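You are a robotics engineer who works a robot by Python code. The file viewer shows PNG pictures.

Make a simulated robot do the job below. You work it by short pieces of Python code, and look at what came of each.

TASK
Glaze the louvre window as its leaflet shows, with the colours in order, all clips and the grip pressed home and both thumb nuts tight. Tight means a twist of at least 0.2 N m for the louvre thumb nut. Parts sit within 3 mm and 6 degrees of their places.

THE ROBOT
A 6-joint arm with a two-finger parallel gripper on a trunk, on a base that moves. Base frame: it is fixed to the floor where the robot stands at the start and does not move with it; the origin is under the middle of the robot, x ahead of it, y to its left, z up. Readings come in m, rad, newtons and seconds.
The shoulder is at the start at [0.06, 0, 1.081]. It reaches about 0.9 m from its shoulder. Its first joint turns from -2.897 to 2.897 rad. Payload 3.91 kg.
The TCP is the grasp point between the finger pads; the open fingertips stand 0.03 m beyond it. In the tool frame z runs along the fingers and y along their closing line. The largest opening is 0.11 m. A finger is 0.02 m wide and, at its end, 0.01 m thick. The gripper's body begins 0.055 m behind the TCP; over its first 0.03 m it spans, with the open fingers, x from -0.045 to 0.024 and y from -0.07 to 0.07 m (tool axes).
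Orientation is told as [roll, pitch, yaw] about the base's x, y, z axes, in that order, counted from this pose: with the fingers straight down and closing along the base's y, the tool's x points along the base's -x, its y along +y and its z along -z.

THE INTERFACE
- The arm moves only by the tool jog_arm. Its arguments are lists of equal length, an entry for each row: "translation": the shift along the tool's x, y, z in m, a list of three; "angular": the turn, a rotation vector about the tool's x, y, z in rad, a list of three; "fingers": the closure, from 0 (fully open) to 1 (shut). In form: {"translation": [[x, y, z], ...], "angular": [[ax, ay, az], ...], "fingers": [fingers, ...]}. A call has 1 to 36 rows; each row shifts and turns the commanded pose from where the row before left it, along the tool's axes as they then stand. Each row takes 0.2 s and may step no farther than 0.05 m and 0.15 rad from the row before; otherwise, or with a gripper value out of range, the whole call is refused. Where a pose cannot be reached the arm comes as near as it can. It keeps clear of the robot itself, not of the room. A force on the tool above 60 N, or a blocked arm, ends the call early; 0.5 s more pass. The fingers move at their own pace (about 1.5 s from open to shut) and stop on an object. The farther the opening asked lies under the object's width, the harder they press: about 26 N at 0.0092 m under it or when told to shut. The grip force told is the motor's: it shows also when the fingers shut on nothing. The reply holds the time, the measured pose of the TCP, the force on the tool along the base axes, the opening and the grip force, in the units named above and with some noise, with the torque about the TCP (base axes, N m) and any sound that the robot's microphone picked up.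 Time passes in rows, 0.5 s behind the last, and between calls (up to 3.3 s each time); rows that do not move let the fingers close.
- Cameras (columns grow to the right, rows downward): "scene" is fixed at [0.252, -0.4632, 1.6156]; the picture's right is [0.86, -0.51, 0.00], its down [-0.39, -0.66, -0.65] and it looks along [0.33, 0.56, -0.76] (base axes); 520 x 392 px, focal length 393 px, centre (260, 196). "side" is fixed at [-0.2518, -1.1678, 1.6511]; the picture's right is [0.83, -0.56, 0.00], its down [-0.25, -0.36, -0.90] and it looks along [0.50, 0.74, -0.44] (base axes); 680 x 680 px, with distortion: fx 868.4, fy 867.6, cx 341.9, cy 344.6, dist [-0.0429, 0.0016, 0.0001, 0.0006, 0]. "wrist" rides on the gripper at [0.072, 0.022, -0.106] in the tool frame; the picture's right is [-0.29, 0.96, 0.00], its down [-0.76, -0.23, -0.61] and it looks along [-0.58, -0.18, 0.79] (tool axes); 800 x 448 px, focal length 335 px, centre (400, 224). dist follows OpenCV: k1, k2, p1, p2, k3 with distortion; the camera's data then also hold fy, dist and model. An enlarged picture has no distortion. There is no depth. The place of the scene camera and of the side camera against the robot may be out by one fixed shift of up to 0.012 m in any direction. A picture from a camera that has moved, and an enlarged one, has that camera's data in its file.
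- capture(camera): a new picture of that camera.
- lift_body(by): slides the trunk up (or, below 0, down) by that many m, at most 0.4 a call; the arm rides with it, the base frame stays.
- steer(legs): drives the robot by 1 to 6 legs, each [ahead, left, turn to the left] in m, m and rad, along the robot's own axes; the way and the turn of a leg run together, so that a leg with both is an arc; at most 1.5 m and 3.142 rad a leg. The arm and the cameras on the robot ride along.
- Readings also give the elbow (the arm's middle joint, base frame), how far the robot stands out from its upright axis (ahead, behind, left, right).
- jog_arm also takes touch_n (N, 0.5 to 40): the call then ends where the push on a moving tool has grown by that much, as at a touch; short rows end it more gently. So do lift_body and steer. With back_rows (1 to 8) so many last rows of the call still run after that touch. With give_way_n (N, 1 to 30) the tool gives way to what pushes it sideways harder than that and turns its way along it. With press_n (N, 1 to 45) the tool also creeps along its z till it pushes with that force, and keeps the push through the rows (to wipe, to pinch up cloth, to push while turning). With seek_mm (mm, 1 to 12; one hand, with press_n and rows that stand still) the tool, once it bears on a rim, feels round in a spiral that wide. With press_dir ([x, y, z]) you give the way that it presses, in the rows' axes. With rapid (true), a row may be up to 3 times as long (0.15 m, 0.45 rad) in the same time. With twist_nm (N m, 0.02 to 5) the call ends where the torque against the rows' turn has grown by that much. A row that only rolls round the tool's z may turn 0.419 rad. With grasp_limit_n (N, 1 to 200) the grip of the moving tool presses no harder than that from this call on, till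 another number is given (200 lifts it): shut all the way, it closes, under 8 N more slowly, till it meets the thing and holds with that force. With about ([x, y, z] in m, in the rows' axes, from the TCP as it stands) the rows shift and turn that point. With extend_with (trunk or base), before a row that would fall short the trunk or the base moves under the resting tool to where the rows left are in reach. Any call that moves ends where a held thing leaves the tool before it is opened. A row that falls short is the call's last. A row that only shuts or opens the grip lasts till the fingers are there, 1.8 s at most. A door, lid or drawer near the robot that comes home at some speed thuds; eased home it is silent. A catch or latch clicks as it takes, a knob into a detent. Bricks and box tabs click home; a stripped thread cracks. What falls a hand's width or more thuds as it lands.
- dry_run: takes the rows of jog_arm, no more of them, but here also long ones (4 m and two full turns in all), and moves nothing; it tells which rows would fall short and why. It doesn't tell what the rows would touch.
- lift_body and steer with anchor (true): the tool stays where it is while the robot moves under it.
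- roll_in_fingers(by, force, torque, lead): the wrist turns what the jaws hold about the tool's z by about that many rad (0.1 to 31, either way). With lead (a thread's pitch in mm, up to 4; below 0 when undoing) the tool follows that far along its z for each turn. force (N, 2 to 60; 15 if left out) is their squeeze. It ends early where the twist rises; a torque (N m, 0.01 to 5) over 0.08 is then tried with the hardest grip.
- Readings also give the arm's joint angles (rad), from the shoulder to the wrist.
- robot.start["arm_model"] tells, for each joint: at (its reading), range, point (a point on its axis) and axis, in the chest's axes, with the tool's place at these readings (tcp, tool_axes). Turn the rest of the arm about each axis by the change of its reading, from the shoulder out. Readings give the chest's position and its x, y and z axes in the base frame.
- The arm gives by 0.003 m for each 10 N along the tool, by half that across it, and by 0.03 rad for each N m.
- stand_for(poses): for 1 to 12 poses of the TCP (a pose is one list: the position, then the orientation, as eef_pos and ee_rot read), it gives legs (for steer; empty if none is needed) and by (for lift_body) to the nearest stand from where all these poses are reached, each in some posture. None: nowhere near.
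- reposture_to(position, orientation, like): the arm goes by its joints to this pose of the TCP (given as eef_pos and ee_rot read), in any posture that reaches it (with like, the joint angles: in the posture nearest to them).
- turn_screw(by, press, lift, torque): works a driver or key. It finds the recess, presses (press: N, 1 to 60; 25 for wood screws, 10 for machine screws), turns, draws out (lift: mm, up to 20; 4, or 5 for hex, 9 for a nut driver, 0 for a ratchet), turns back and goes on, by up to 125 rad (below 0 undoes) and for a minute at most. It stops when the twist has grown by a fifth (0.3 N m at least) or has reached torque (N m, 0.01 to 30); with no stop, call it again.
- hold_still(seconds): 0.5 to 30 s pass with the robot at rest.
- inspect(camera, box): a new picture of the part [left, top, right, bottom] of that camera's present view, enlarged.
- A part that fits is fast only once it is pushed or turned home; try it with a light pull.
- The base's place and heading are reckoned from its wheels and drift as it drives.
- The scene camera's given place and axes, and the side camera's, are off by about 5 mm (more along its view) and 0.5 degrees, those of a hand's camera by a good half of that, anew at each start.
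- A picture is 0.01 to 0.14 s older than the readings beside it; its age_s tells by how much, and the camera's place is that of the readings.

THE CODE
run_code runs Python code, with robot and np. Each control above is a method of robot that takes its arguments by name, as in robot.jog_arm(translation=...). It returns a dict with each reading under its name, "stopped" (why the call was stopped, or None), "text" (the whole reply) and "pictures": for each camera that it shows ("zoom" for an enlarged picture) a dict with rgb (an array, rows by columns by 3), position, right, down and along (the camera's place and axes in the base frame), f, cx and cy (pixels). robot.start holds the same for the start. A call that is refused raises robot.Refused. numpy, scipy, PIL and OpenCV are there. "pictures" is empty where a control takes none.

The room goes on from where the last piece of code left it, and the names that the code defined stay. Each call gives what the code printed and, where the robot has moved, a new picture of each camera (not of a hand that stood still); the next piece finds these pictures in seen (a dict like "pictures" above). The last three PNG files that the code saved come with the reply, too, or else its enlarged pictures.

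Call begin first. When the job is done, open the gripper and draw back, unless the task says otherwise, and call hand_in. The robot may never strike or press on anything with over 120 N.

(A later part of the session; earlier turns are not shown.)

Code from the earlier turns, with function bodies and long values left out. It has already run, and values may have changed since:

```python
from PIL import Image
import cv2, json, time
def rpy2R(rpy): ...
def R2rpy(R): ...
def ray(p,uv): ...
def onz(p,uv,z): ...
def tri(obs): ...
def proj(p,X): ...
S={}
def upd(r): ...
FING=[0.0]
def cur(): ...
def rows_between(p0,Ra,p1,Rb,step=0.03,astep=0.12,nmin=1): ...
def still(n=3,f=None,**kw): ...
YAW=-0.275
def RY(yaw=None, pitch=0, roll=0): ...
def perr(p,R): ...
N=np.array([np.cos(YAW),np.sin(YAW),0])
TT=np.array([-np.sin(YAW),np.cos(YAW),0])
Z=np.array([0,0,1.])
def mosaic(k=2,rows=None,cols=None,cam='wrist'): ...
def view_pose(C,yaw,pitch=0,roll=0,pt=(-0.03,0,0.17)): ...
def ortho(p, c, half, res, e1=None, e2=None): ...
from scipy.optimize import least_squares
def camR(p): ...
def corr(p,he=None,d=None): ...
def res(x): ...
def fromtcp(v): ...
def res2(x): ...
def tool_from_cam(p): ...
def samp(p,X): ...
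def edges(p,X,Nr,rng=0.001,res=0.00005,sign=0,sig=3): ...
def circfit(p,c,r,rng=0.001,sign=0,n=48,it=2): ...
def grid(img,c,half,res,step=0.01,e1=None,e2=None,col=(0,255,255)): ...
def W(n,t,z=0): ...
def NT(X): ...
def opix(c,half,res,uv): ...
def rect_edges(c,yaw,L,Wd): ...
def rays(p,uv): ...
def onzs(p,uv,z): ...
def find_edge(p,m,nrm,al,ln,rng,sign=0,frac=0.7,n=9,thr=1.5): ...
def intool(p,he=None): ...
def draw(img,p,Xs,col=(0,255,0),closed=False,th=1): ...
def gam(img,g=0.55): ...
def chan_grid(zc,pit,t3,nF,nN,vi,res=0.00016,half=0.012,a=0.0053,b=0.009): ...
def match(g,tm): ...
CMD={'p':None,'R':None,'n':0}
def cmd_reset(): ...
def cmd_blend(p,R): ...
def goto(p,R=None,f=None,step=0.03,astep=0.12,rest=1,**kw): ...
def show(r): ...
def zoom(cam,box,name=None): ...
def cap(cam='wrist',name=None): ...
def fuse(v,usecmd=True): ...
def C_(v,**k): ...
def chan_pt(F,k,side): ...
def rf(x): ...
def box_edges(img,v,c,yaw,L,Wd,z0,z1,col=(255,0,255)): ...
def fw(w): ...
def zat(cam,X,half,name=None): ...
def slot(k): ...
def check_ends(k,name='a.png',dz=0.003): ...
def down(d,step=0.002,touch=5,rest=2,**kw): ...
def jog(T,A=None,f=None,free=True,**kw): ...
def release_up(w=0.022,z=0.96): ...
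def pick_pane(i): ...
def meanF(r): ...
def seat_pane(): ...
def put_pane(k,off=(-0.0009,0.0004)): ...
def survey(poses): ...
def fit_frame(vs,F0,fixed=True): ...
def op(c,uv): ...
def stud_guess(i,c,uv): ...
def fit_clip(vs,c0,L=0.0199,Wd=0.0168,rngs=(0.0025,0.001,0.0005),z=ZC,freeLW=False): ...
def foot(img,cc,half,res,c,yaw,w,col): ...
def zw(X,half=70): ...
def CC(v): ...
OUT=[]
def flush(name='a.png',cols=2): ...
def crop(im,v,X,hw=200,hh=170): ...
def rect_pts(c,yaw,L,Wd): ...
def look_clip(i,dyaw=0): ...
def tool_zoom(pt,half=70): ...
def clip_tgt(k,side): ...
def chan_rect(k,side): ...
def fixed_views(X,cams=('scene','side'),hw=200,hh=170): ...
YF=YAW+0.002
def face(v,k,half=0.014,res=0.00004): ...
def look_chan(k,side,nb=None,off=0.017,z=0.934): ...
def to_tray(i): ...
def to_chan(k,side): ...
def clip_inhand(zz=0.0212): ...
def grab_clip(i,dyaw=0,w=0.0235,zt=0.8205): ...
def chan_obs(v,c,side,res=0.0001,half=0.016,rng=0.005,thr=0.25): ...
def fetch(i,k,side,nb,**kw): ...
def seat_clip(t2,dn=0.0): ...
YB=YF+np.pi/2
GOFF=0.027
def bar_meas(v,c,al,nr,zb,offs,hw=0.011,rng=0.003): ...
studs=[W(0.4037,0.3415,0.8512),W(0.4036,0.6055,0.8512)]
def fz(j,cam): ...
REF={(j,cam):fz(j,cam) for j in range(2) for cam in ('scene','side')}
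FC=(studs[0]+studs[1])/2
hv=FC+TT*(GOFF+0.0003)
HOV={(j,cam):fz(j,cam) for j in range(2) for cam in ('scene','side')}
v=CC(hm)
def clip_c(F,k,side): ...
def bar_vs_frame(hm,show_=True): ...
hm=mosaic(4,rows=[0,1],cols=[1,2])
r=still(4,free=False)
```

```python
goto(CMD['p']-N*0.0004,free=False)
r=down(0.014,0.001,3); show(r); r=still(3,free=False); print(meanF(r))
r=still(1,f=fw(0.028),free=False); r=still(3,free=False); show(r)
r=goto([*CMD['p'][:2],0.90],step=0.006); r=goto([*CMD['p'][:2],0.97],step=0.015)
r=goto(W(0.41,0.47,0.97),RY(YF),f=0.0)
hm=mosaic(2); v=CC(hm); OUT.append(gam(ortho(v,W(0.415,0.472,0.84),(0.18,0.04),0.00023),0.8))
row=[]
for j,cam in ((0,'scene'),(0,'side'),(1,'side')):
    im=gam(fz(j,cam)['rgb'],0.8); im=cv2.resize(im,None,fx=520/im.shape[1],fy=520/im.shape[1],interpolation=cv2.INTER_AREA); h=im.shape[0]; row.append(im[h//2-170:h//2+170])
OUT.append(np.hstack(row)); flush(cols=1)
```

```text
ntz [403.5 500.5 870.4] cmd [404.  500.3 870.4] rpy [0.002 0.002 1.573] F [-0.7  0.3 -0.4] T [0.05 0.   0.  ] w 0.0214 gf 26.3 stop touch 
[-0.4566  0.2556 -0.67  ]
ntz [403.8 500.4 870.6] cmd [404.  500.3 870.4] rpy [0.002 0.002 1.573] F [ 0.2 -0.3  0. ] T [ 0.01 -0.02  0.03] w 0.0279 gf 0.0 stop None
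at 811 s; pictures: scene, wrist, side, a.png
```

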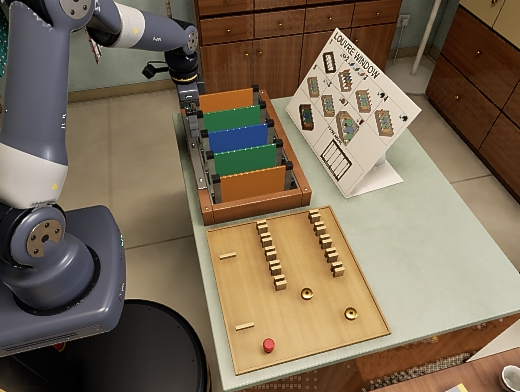

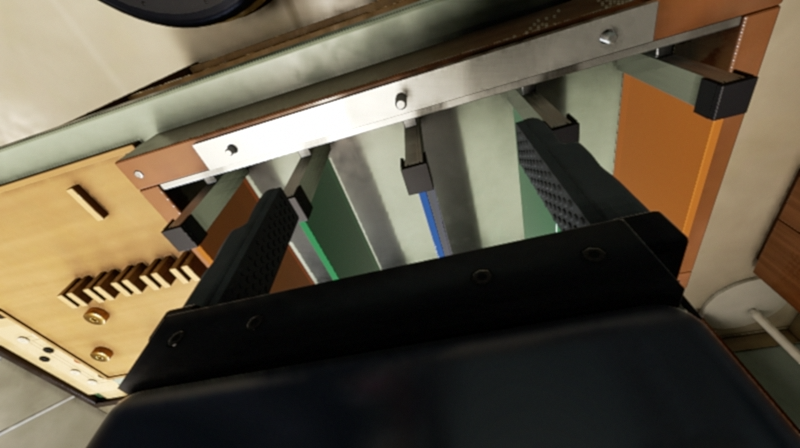

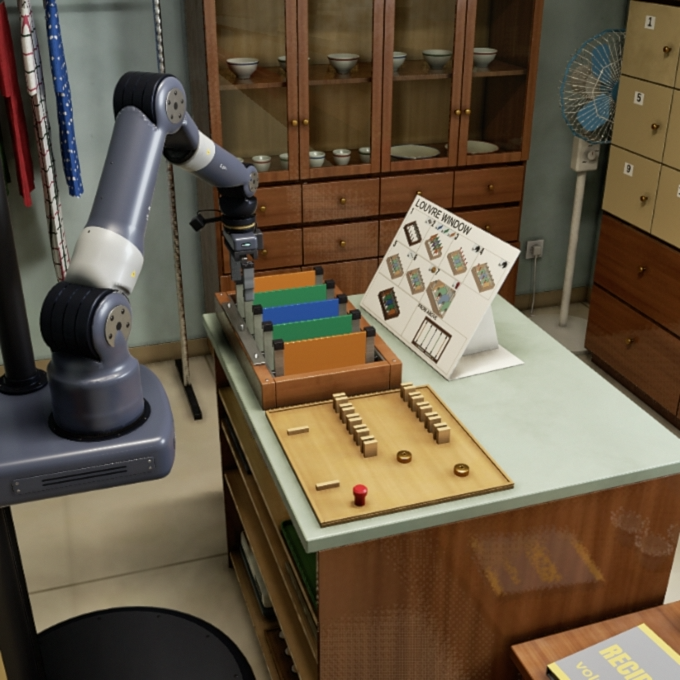

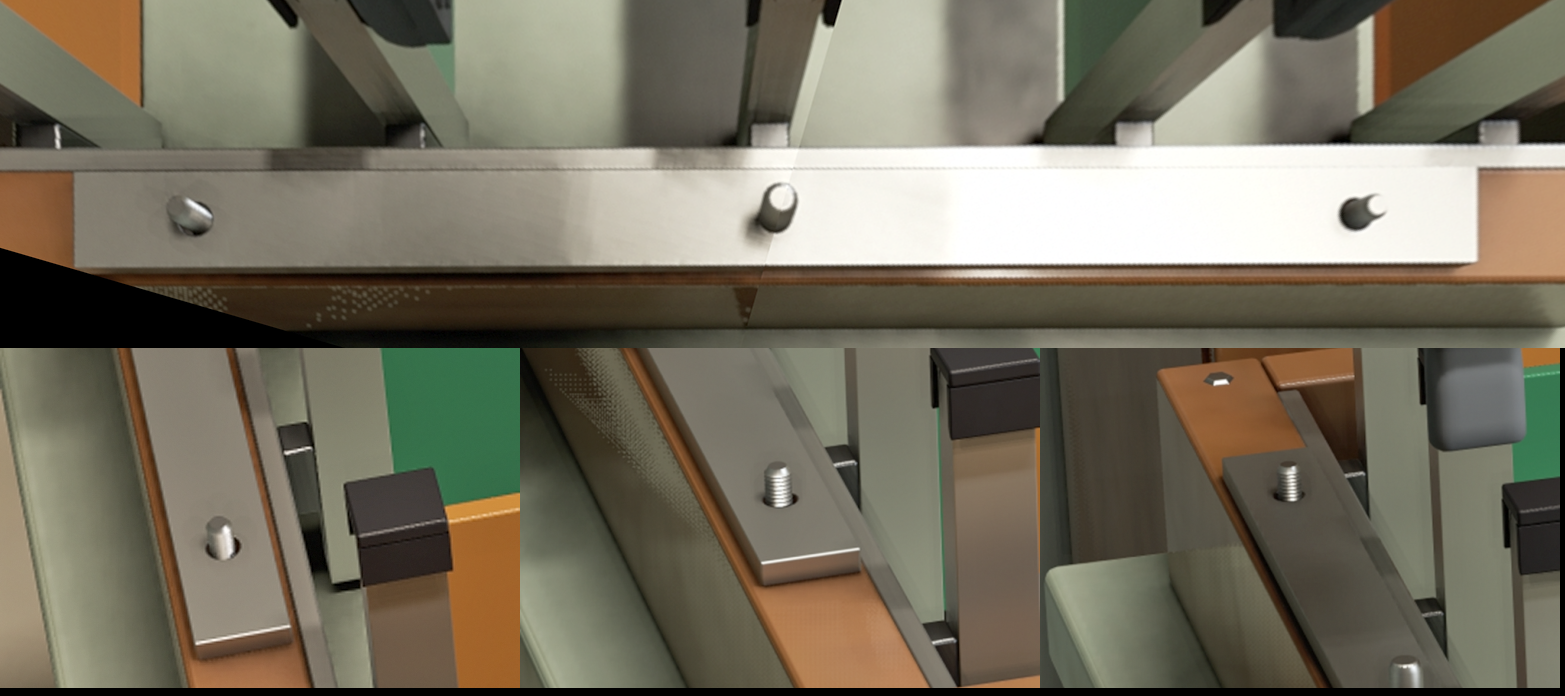

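```python
nuts=[W(0.5816,-0.0137,0.7982),W(0.659,-0.0815,0.7982)]
goto(W(0.48,0.2,0.97),RY(YF)); goto(W(0.56,-0.06,0.90),RY(YF),f=fw(0.03)); goto(W(0.56,-0.06,0.83),step=0.012)
r=down(0.02,0.0006,2.5,rest=1); show(r); ZFLOOR=r['eef_pos'][2]
r=jog([[0,0,0.001]]+[[0,0,0]]*3,free=False); show(r); print(meanF(r)); r=jog([[0,0,0.001]]+[[0,0,0]]*3,free=False); show(r); print(meanF(r))
goto(W(0.56,-0.06,0.88),step=0.012)
def look_nut(j,yaw):
    c=nuts[j]; goto([c[0],c[1],0.88],RY(yaw),f=fw(0.06)); r=goto([c[0],c[1],0.855],step=0.01)
    v=CC(zw(c,90)); f=circfit(v,c,0.003,rng=0.0028,sign=1,it=3); print('nut',j,NT(f[0]-c)*1000,f[1:]) if f else print('no fit')
    im=gam(ortho(v,c,0.017,0.0001),0.8).copy()
    if f:
        P_=f[0]-c
        for rr in (f[1],0.012): cv2.circle(im,(int((-P_@TT+0.017)/0.0001),int((-P_@N+0.017)/0.0001)),int(rr/0.0001),(0,255,0),1)
    OUT.append(im); return (v,proj(v,f[0])) if f else None
ob=[look_nut(0,YF+a) for a in (0,np.pi/2,2.4)]
X_,e=tri([o for o in ob if o]); print(NT(X_)*1000,e); print(S['joint angles']); flush(cols=3)
```

```text
ntz [560.  -58.2 819. ] cmd [559.9 -60.  819. ] rpy [-0.002 -0.003  0.002] F [-0.6 -1.1  0.1] T [ 0.02 -0.    0.  ] w 0.03 gf 0.1 stop touch 
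ntz [560.3 -60.  818.3] cmd [559.9 -60.  818. ] rpy [-0.001 -0.003  0.002] F [-0.9  1.5  1.5] T [ 0.06  0.03 -0.04] w 0.0299 gf 0.1 stop None 
[-0.1778  1.072   1.68  ]
ntz [560.3 -60.  818.3] cmd [559.9 -60.  817. ] rpy [-0.001 -0.003  0.002] F [-0.8 -0.2  4.6] T [0.03 0.04 0.  ] w 0.0299 gf 0.1 stop None 
[ 0.2673 -0.174   4.46  ]
nut 0 [-0.1754 -0.0346  0.    ] (np.float64(0.0035405922766318094), np.float64(0.093776219400583))
nut 0 [ 1.8115 -0.6017  0.    ] (np.float64(0.003588220134043621), np.float64(0.075859753451823))
nut 0 [ 1.1954 -0.2912  0.    ] (np.float64(0.0035547883065742167), np.float64(0.08164702273247348))
[582.747  -13.7567 796.938 ] [0.71, 0.85, 0.34]
[ 0.211  0.969  0.     1.36  -0.003  0.813 -2.609]
at 836 s; pictures: scene, wrist, side, a.png
```

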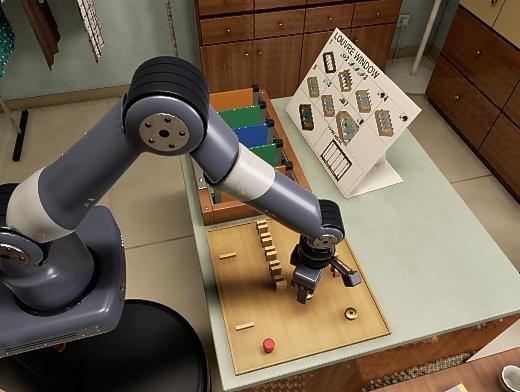

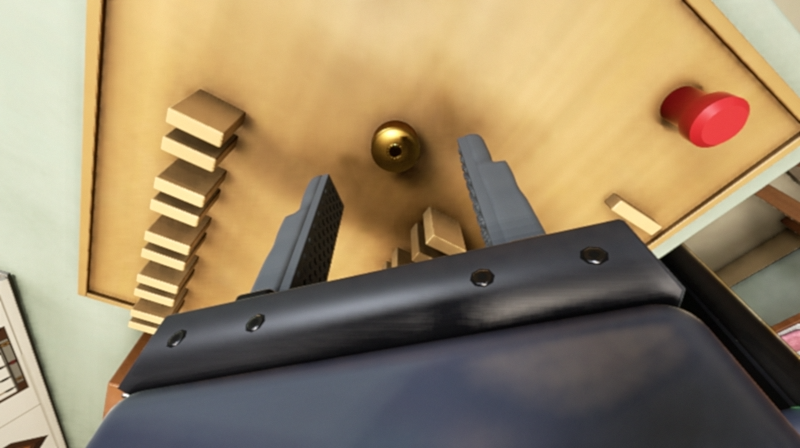

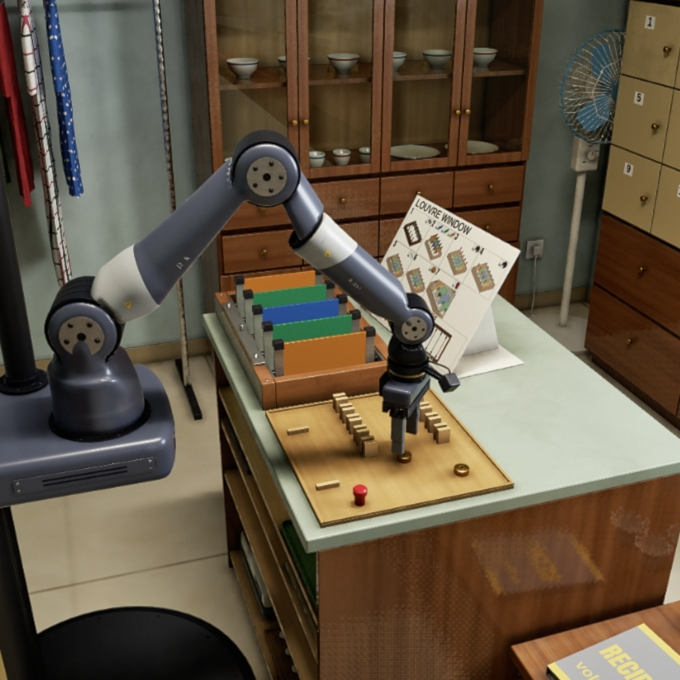

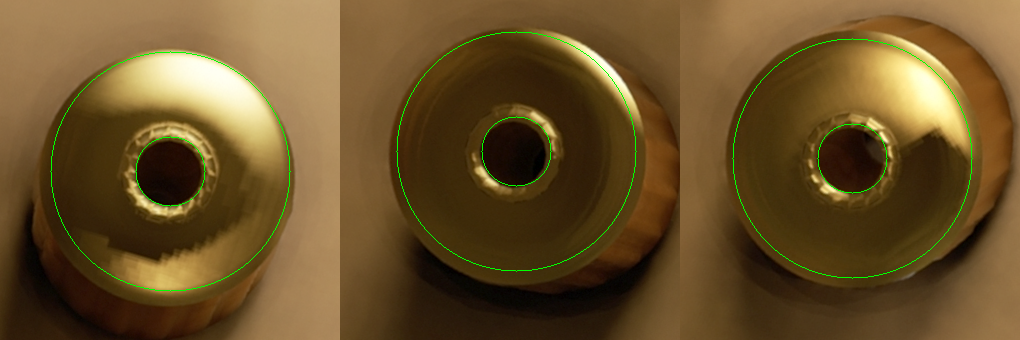

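```python
nuts[0][:2]=X_[:2]
def grab_nut(j):
    c=nuts[j]; r=goto([c[0],c[1],0.845],f=fw(0.036),step=0.01); r=still(2)
    r=down(0.845-0.8205,0.002,4); show(r); assert not r['stopped']
    r=still(1,f=1.0,free=False); r=still(3,free=False); show(r)
    r=goto([c[0],c[1],0.85],step=0.008); r=goto([c[0],c[1],0.96],step=0.025); show(r)
def nut_inhand(zz=0.0232):
    z,q=tool_zoom([0,0,0.023],67); c=np.array([0,0,zz])
    f=circfit(q,c,0.0035,rng=0.0022,sign=1,it=3); print('hole in hand',f[0]*1000,f[1:]) if f else print('no fit')
    im=gam(ortho(q,c,0.017,0.0001,e1=np.array([0,-1.,0]),e2=np.array([1.,0,0])),0.7).copy()
    cv2.drawMarker(im,(170,170),(255,0,255),0,12)
    if f: cv2.circle(im,(int(170-f[0][1]/0.0001),int(170+f[0][0]/0.0001)),int(f[1]/0.0001),(0,255,0),1)
    OUT.append(im); return f
grab_nut(0); fh=nut_inhand(); flush()
```

```text
ntz [582.3 -11.3 819.5] cmd [582.7 -13.6 820.5] rpy [0.004 0.    2.403] F [ 1.1 -0.2 -0.2] T [ 0.01 -0.01  0.  ] w 0.0358 gf 0.0 stop None 
ntz [583.  -12.5 820.9] cmd [582.7 -13.6 820.5] rpy [0.004 0.    2.403] F [-1.3  0.3  0.3] T [-0.02 -0.03 -0.01] w 0.0251 gf 25.8 stop None 
ntz [581.1 -13.5 960.9] cmd [582.7 -13.7 960.1] rpy [0.006 0.    2.403] F [-1.  -0.3 -0.5] T [-0.01 -0.    0.03] w 0.0251 gf 26.4 stop None 
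hole in hand [ 0.0236  0.2781 23.2   ] (np.float64(0.003574590905926061), np.float64(0.04539022155889435))
at 845 s; pictures: scene, wrist, side, a.png
```

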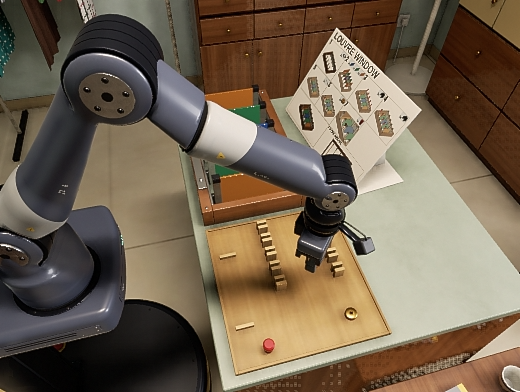

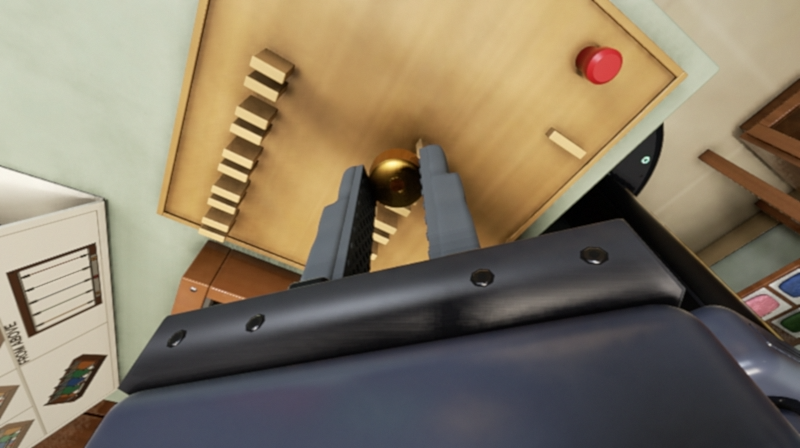

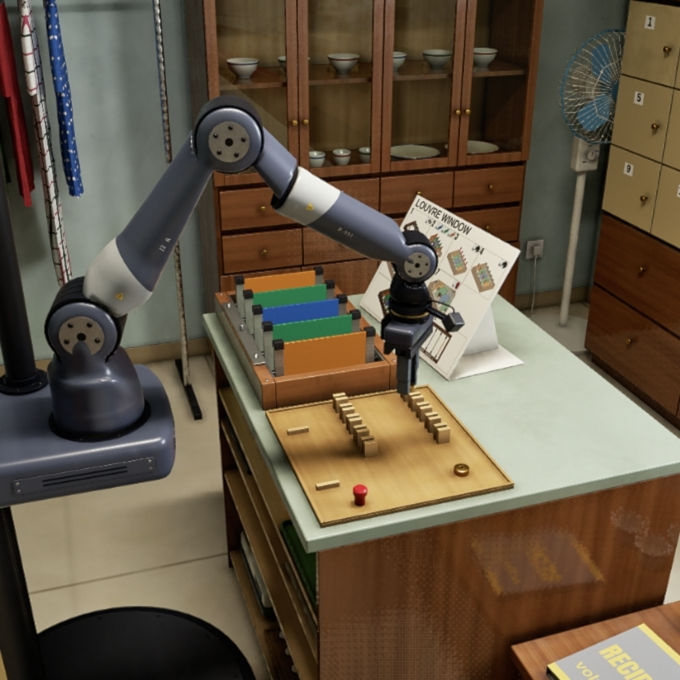

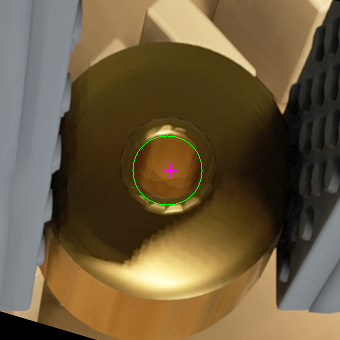

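```python
def look_stud(c,yaw,z=0.94,off=0.0,r0=0.0021,half=0.012):
    R=RY(yaw); p=c-R[:,0]*off
    if abs(CMD['p'][2]-z)>0.001 and CMD['p'][2]<z: goto([*CMD['p'][:2],z],step=0.012)
    goto([p[0],p[1],max(z,CMD['p'][2])],R,astep=0.14); r=goto([p[0],p[1],z],step=0.01); assert not r['stopped']
    v=CC(zw(c,67)); f=circfit(v,c,r0,rng=0.0018,sign=-1,n=32,it=3)
    print('stud',(NT(f[0]-c)*1000).round(2),np.round(f[1]*1000,2),np.round(f[2],3)) if f else print('no fit')
    res=half/150; im=gam(ortho(v,c,half,res),0.8).copy(); cv2.drawMarker(im,(150,150),(255,0,255),0,8)
    if f: P_=f[0]-c; cv2.circle(im,(int((-P_@TT+half)/res),int((-P_@N+half)/res)),int(f[1]/res),(0,255,0),1)
    OUT.append(im); return (v,proj(v,f[0])) if f and f[2]<0.1 else None
goto(W(0.45,0.2,0.97),RY(YF+1.5)); c=studs[0]; goto([c[0],c[1],0.96],RY(YF))
ob=[look_stud(c,YF+a) for a in (0,np.pi/2,np.pi)]
ob.append(look_stud(c,YF+np.pi,z=0.895,off=0.018))
X_,e=tri([o for o in ob if o]); print(NT(X_)*1000,e); print(S['joint angles']); flush(cols=4)
```

```text
stud [1.32 0.38 0.  ] 2.03 0.011
stud [-0.28 -0.44  0.  ] 1.99 0.012
stud [-0.25 -0.94  0.  ] 1.98 0.019
stud [ 0.34 -0.72  0.  ] 1.99 0.009
[403.9952 341.014  851.7416] [1.21, 0.65, 0.62, 0.38]
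[-0.691  0.682  0.     1.794  0.002  0.668 -2.454]
at 861 s; pictures: scene, wrist, side, a.png
```

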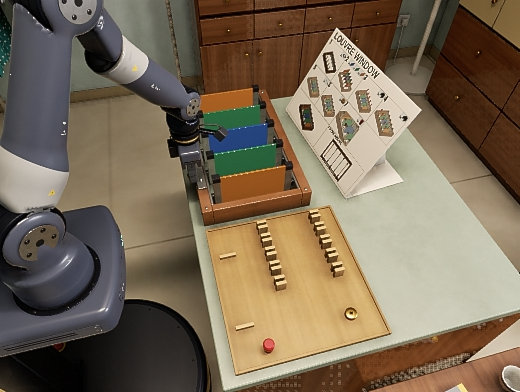

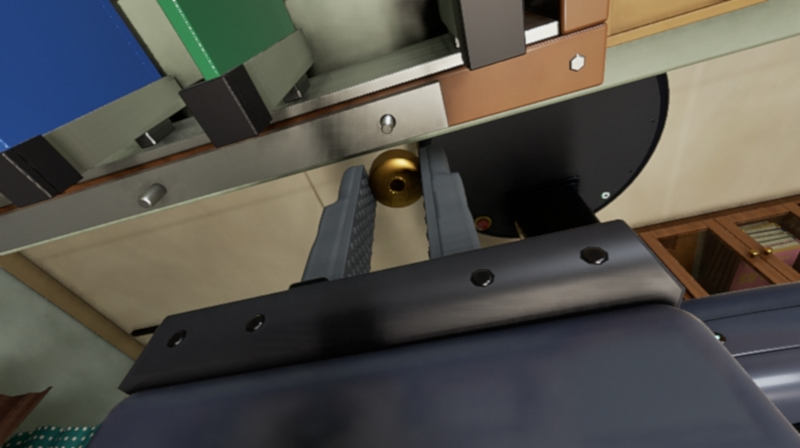

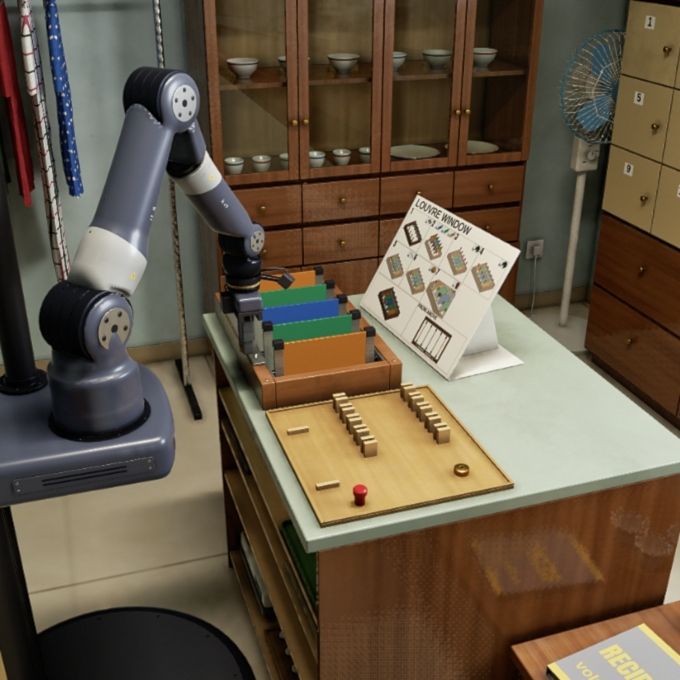

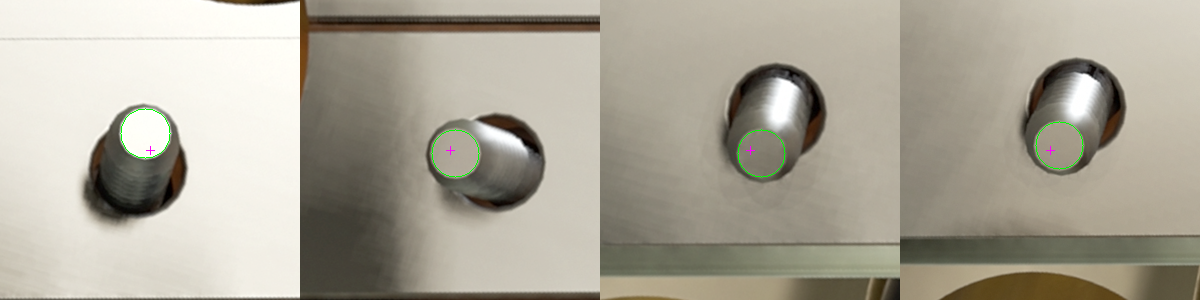

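```python
st=W(0.4043,0.3409,0.8515)
def side_look(X,cams=('scene','side'),size=520,hh=190):
    for cam in cams:
        z=zat(cam,X+TT*0.006,22 if cam=='scene' else 28); im=gam(z['rgb'],0.8); im=cv2.resize(im,None,fx=size/im.shape[1],fy=size/im.shape[1],interpolation=cv2.INTER_AREA); h=im.shape[0]; OUT.append(im[h//2-hh:h//2+hh])
r=goto([st[0],st[1],0.893],step=0.006); show(r)
r=down(0.018,0.0006,3.5); show(r); print(r['text'][:60]); r=still(4,free=False); print(meanF(r))
side_look(st); z,q=tool_zoom([0,0,0.023],67); OUT.append(crop(gam(z['rgb'],0.7),q,np.array([0.003,0,0.026]),260,190)); flush(cols=3)
```

```text
ntz [403.  341.7 893.6] cmd [404.2 340.9 893. ] rpy [ 0.    -0.003  3.145] F [-0.  -0.7 -0.2] T [ 0.02 -0.03 -0.01] w 0.0251 gf 25.9 stop None 
ntz [404.2 341.7 881.9] cmd [404.2 340.9 881.9] rpy [ 0.002 -0.003  3.145] F [0.2 0.4 0.7] T [-0.01 -0.    0.  ] w 0.0251 gf 26.4 stop touch 
time: 866.5
eef_pos: [0.4818, 0.2191, 0.8819]
ee_rot: [0.002
[ 1.6382 -0.982  -0.69  ]
at 867 s; pictures: scene, wrist, side, a.png
```

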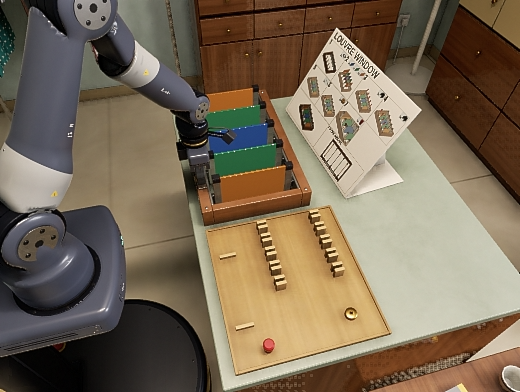

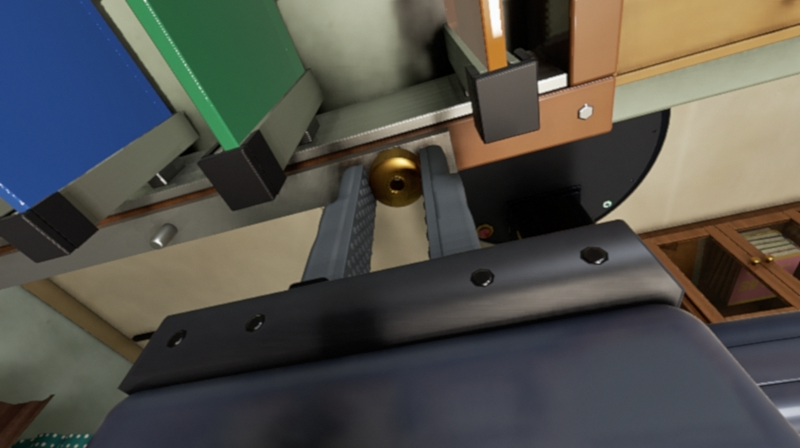

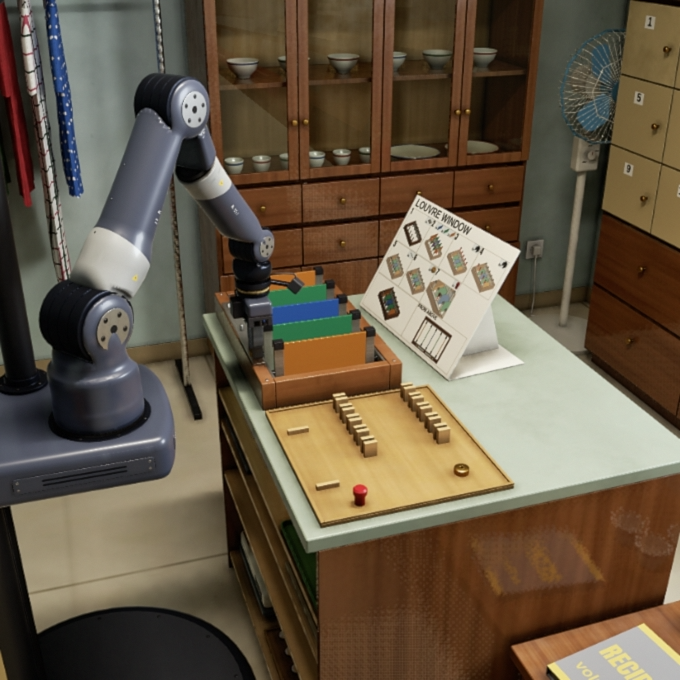

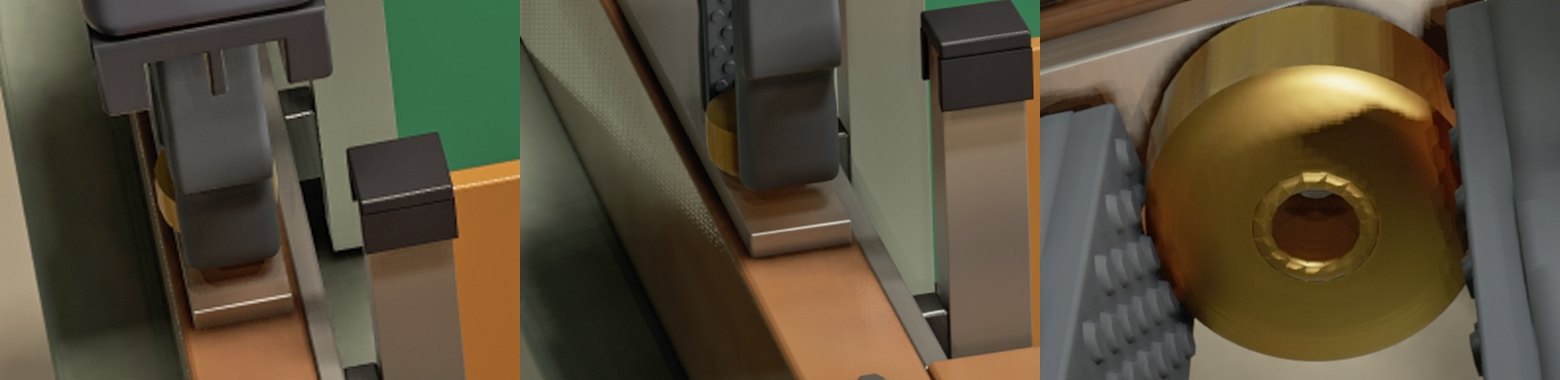

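```python
r=goto(CMD['p']+W(0.0002,-0.0001,-0.0015),free=False,rest=3); show(r); print(meanF(r))
for rep in range(3):
    n=6; r=jog([[0,0,0.25/6.283*0.001]]*n+[[0,0,0]]*3,[[0,0,0.25]]*n+[[0,0,0]]*3,free=False,twist_nm=0.15); show(r); print(meanF(r),r['joint angles'][6])
    if r['stopped']: break
side_look(st); z,q=tool_zoom([0,0,0.023],67); OUT.append(crop(gam(z['rgb'],0.7),q,np.array([0.003,0,0.026]),260,190)); flush(cols=3)
```

```text
ntz [404.2 341.7 881.9] cmd [404.4 340.8 880.4] rpy [ 0.    -0.003  3.145] F [-0.9  0.4  3.5] T [-0.03 -0.02 -0.02] w 0.0251 gf 25.9 stop None 
[-0.3203 -0.4852  4.69  ]
ntz [403.8 341.3 881.6] cmd [404.4 340.8 880.2] rpy [ 0.001 -0.002  1.643] F [-0.9 -0.6  4.8] T [0.05 0.04 0.01] w 0.025 gf 26.4 stop None 
[-0.9034 -0.2965  4.84  ] -0.984
ntz [402.1 343.  881.3] cmd [404.4 340.8 879.9] rpy [-0.002  0.     0.144] F [-1.2  0.7  1.5] T [ 0.05  0.02 -0.03] w 0.025 gf 26.0 stop None 
[-1.2379  0.3365  1.86  ] 0.518
ntz [402.4 343.4 881.1] cmd [404.4 340.8 879.7] rpy [-0.002  0.001 -1.354] F [-0.6 -0.6  2.2] T [ 0.01 -0.01 -0.02] w 0.025 gf 26.1 stop None 
[-0.9825  0.3151  1.86  ] 2.012
at 874 s; pictures: scene, wrist, side, a.png
```

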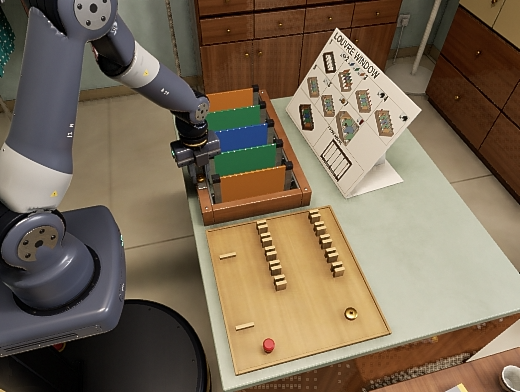

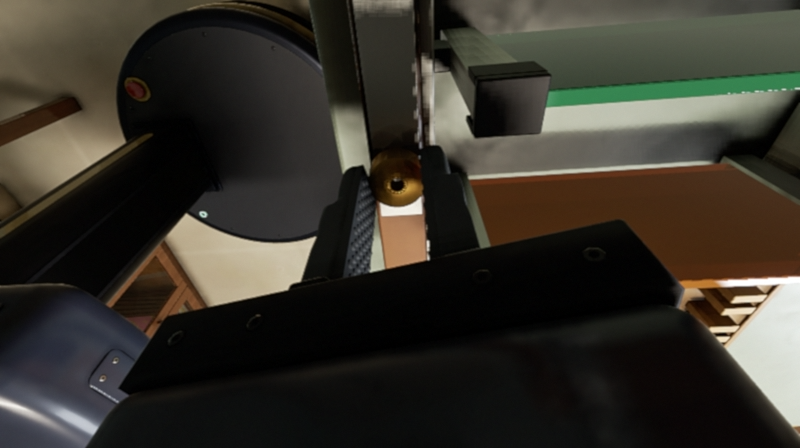

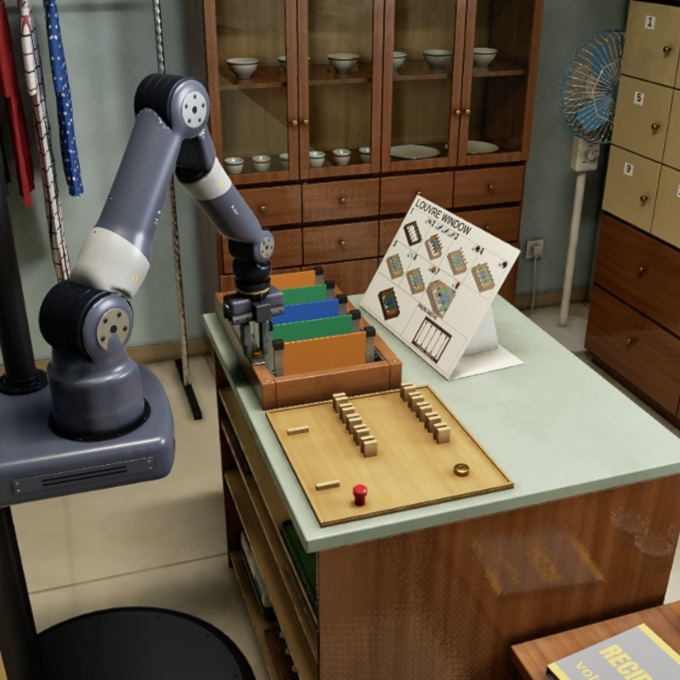

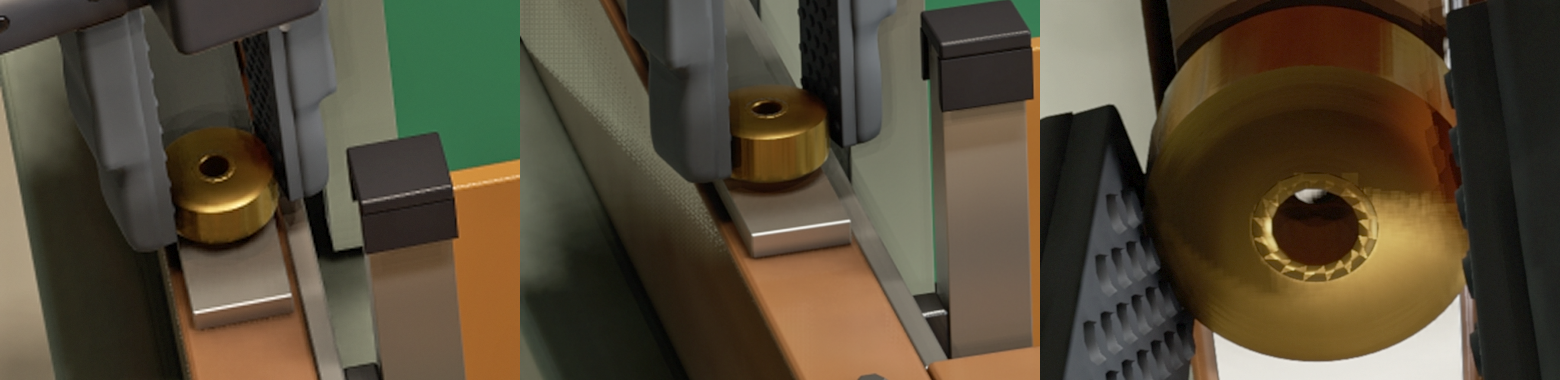

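```python
z0=S['eef_pos'][2]
r=goto([*CMD['p'][:2],z0+0.002],free=False,rest=4); show(r); F=meanF(r); print(F)
r=goto([*CMD['p'][:2],z0-0.0003],free=False,rest=2); show(r)
if F[2]<-2:
    r=upd(robot.roll_in_fingers(by=14,force=15,torque=0.3,lead=1.0)); print(r['text']); FING[0]=fw(r['grip_width']); cmd_reset()
side_look(st); z,q=tool_zoom([0,0,0.023],67); OUT.append(crop(gam(z['rgb'],0.7),q,np.array([0.003,0,0.026]),260,190)); flush(cols=3)
```

```text
ntz [402.4 343.3 881.1] cmd [404.4 340.8 883.1] rpy [-0.003  0.001 -1.353] F [-3.6  2.6 -5.8] T [ 0.03 -0.01 -0.02] w 0.025 gf 26.0 stop None 
[-2.8088  2.148  -6.27  ]
ntz [402.4 343.3 881.1] cmd [404.4 340.8 880.8] rpy [-0.003  0.001 -1.353] F [-4.2  2.4 -0.4] T [ 0.06 -0.06  0.03] w 0.025 gf 25.6 stop None 
time: 929.1
eef_pos: [0.4831, 0.2196, 0.88]
ee_rot: [-0.005, -0.001, 0.079]
ft_force: [-0.2, -0.4, -0.2]
mean force: [-0.29, -0.02, -0.18]
torque: [-0.01, 0.01, -0.02]
grip_width: 0.0392
grip_force: 0.1
joint angles: [-0.663, 0.738, 0.0, 1.751, -0.009, 0.653, 0.319]
elbow: [0.3141, 0.1489, 1.3684]
trunk travel left (down, up): [-0.521, 0.069]
robot x, y, heading: [0.0501, 0.0827, -0.274]
stands out: [0.438, 0.296, 0.31, 0.296]
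chest position: [0.05, 0.0835, 1.0821]
chest axes: [[0.9627, -0.2706, -0.0006], [0.2706, 0.9627, -0.0011], [0.0008, 0.0009, 1.0]]
fingers rolled: 13.998
strokes: 6
at 929 s; pictures: scene, wrist, side, a.png
```

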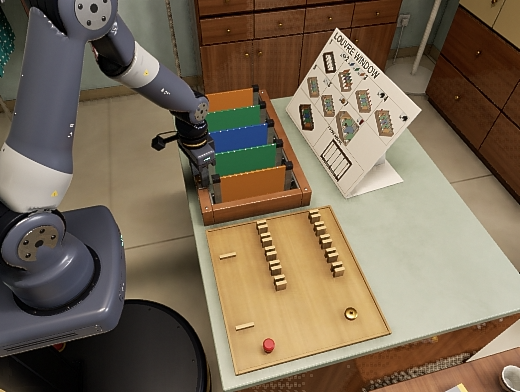

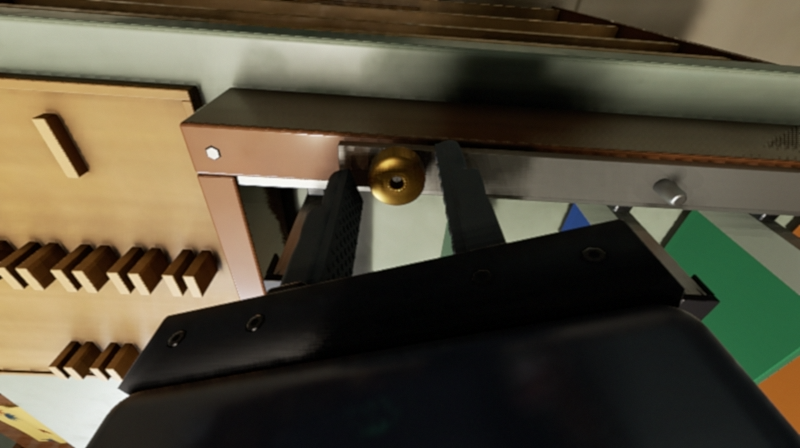

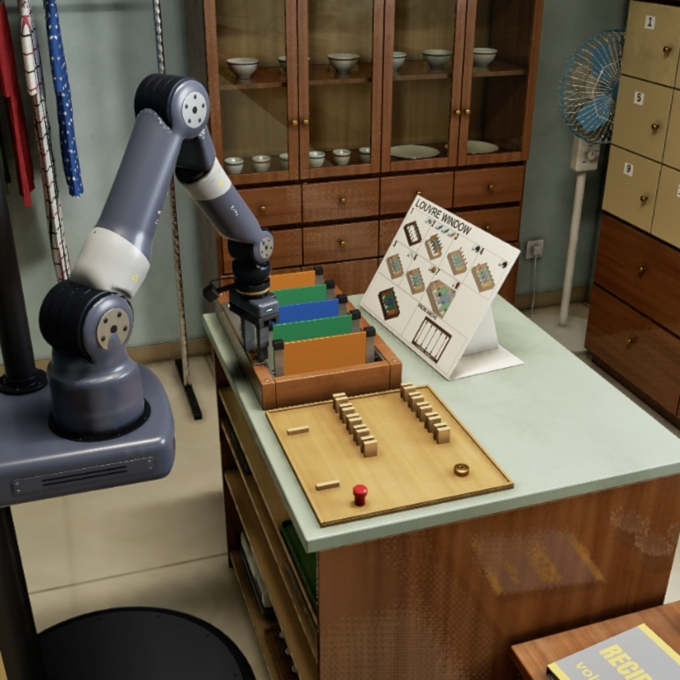

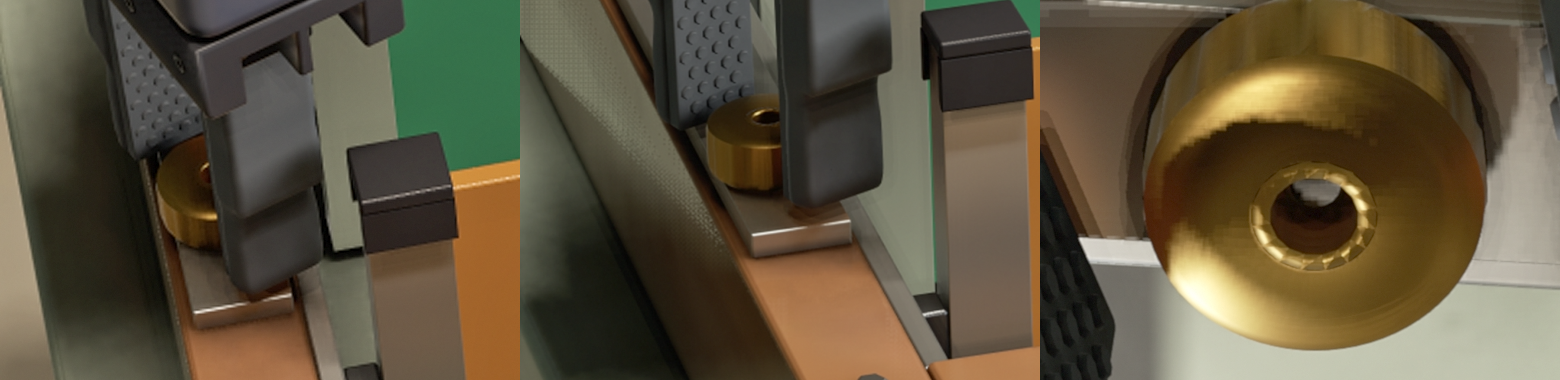

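```python
def roll(by,torque=0.3):
    r=upd(robot.roll_in_fingers(by=by,force=15,torque=torque,lead=1.0)); FING[0]=fw(r['grip_width']); cmd_reset(); show(r)
    print([l for l in r['text'].split('\n') if not any(l.startswith(k) for k in ('time','eef','ee_rot','ft_','torque:','grip_','joint','elbow','trunk','robot x','stands','chest','mean'))]); return r
r=roll(25)
side_look(st); z,q=tool_zoom([0,0,0.023],67); OUT.append(crop(gam(z['rgb'],0.7),q,np.array([0.003,0,0.026]),260,190)); flush(cols=3)
```

```text
ntz [405.  341.9 881. ] cmd [405.  341.9 881. ] rpy [-0.006  0.006  0.013] F [-0.2  0.  -1.1] T [-0.01 -0.   -0.06] w 0.0392 gf 0.0 stop the twist at the wrist rose to the torque asked for 
['fingers rolled: 12.741', 'strokes: 7', 'stopped: the twist at the wrist rose to the torque asked for']
at 987 s; pictures: scene, wrist, side, a.png
```

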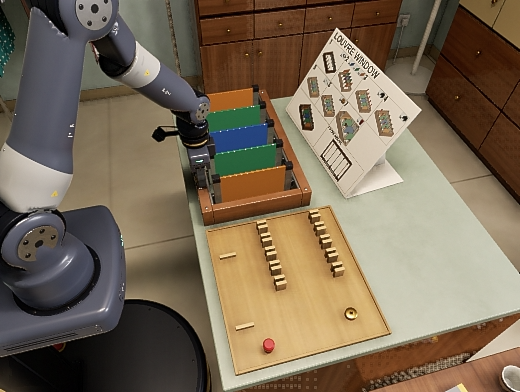

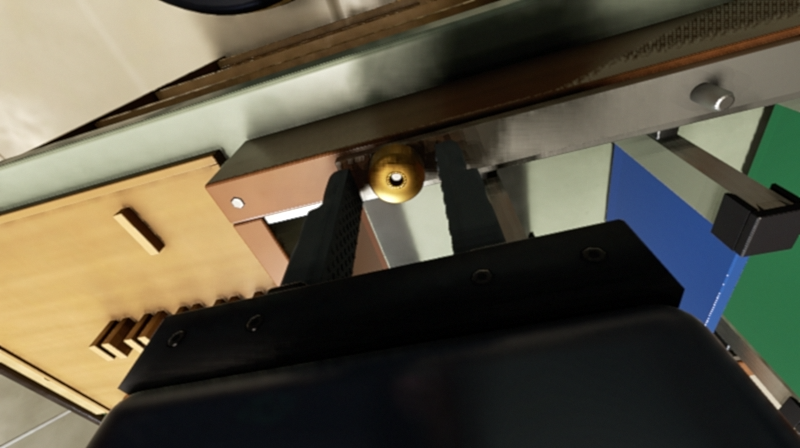

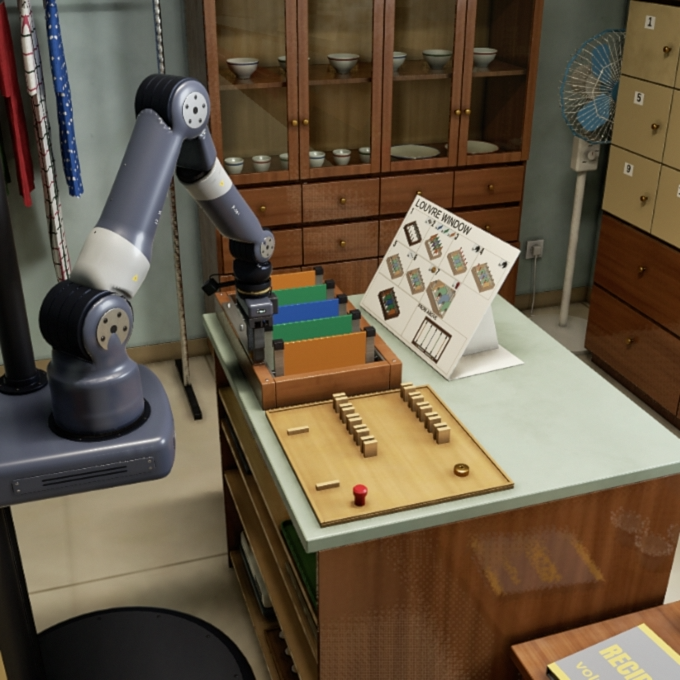

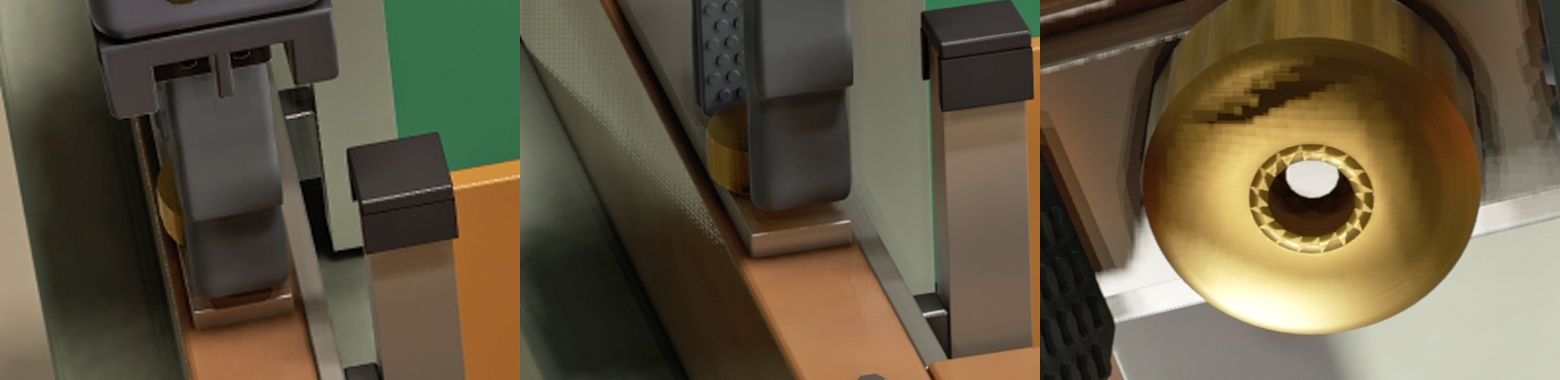

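```python
def meanT(n=4):
    a=[]
    for _ in range(n): r=still(1,free=False); a.append(r['torque'][2])
    return np.mean(a),r
def check_tight(st,zt=0.8778,lim=0.29):
    goto([st[0],st[1],zt],step=0.002,free=False)
    r=still(1,f=1.0,free=False); r=still(3,free=False); show(r); t0,r=meanT(); y0=r['ee_rot'][2]; print('start',round(t0,3))
    tot=0
    for j in range(30):
        r=jog([[0,0,0]]*2,[[0,0,0.004],[0,0,0]],free=False); tot+=0.004; t,r=meanT(3); print(round(tot,3),round(t,3),round(y0-r['ee_rot'][2],3),end=' | ')
        if 'heard' in r['text']: print(r['text'])
        if t>lim: break
    print(); r=still(1,f=fw(0.036),free=False); r=still(2,free=False); show(r)
check_tight(W(0.4040,0.3412))
goto([*CMD['p'][:2],0.96],step=0.012)
side_look(st); flush()
```

```text
ntz [403.3 341.9 876.5] cmd [404.  341.2 877.8] rpy [-0.006  0.006  0.015] F [0.4 3.5 1.2] T [ 0.02  0.01 -0.01] w 0.024 gf 26.1 stop None 
start 0.028
0.004 0.02 0.0 | 0.008 0.17 0.007 | 0.012 0.087 0.007 | 0.016 0.19 0.01 | 0.02 0.13 0.012 | 0.024 0.157 0.017 | 0.028 0.14 0.026 | 0.032 0.097 0.028 | 0.036 0.17 0.032 | 0.04 0.157 0.037 | 0.044 0.09 0.038 | 0.048 0.173 0.043 | 0.052 0.203 0.048 | 0.056 0.227 0.053 | 0.06 0.083 0.056 | 0.064 0.137 0.06 | 0.068 0.157 0.064 | 0.072 0.093 0.066 | 0.076 0.15 0.073 | 0.08 0.18 0.077 | 0.084 0.093 0.079 | 0.088 0.147 0.082 | 0.092 0.087 0.084 | 0.096 0.17 0.09 | 0.1 0.153 0.097 | 0.104 0.103 0.101 | 0.108 0.17 0.104 | 0.112 0.103 0.106 | 0.116 0.157 0.111 | 0.12 0.17 0.115 | 
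ntz [402.1 341.  878.2] cmd [404.  341.2 877.8] rpy [-0.003  0.004 -0.11 ] F [ 0.6 -0.2 -0.6] T [-0.01 -0.04 -0.01] w 0.036 gf 0.1 stop None
at 1035 s; pictures: scene, wrist, side, a.png
```

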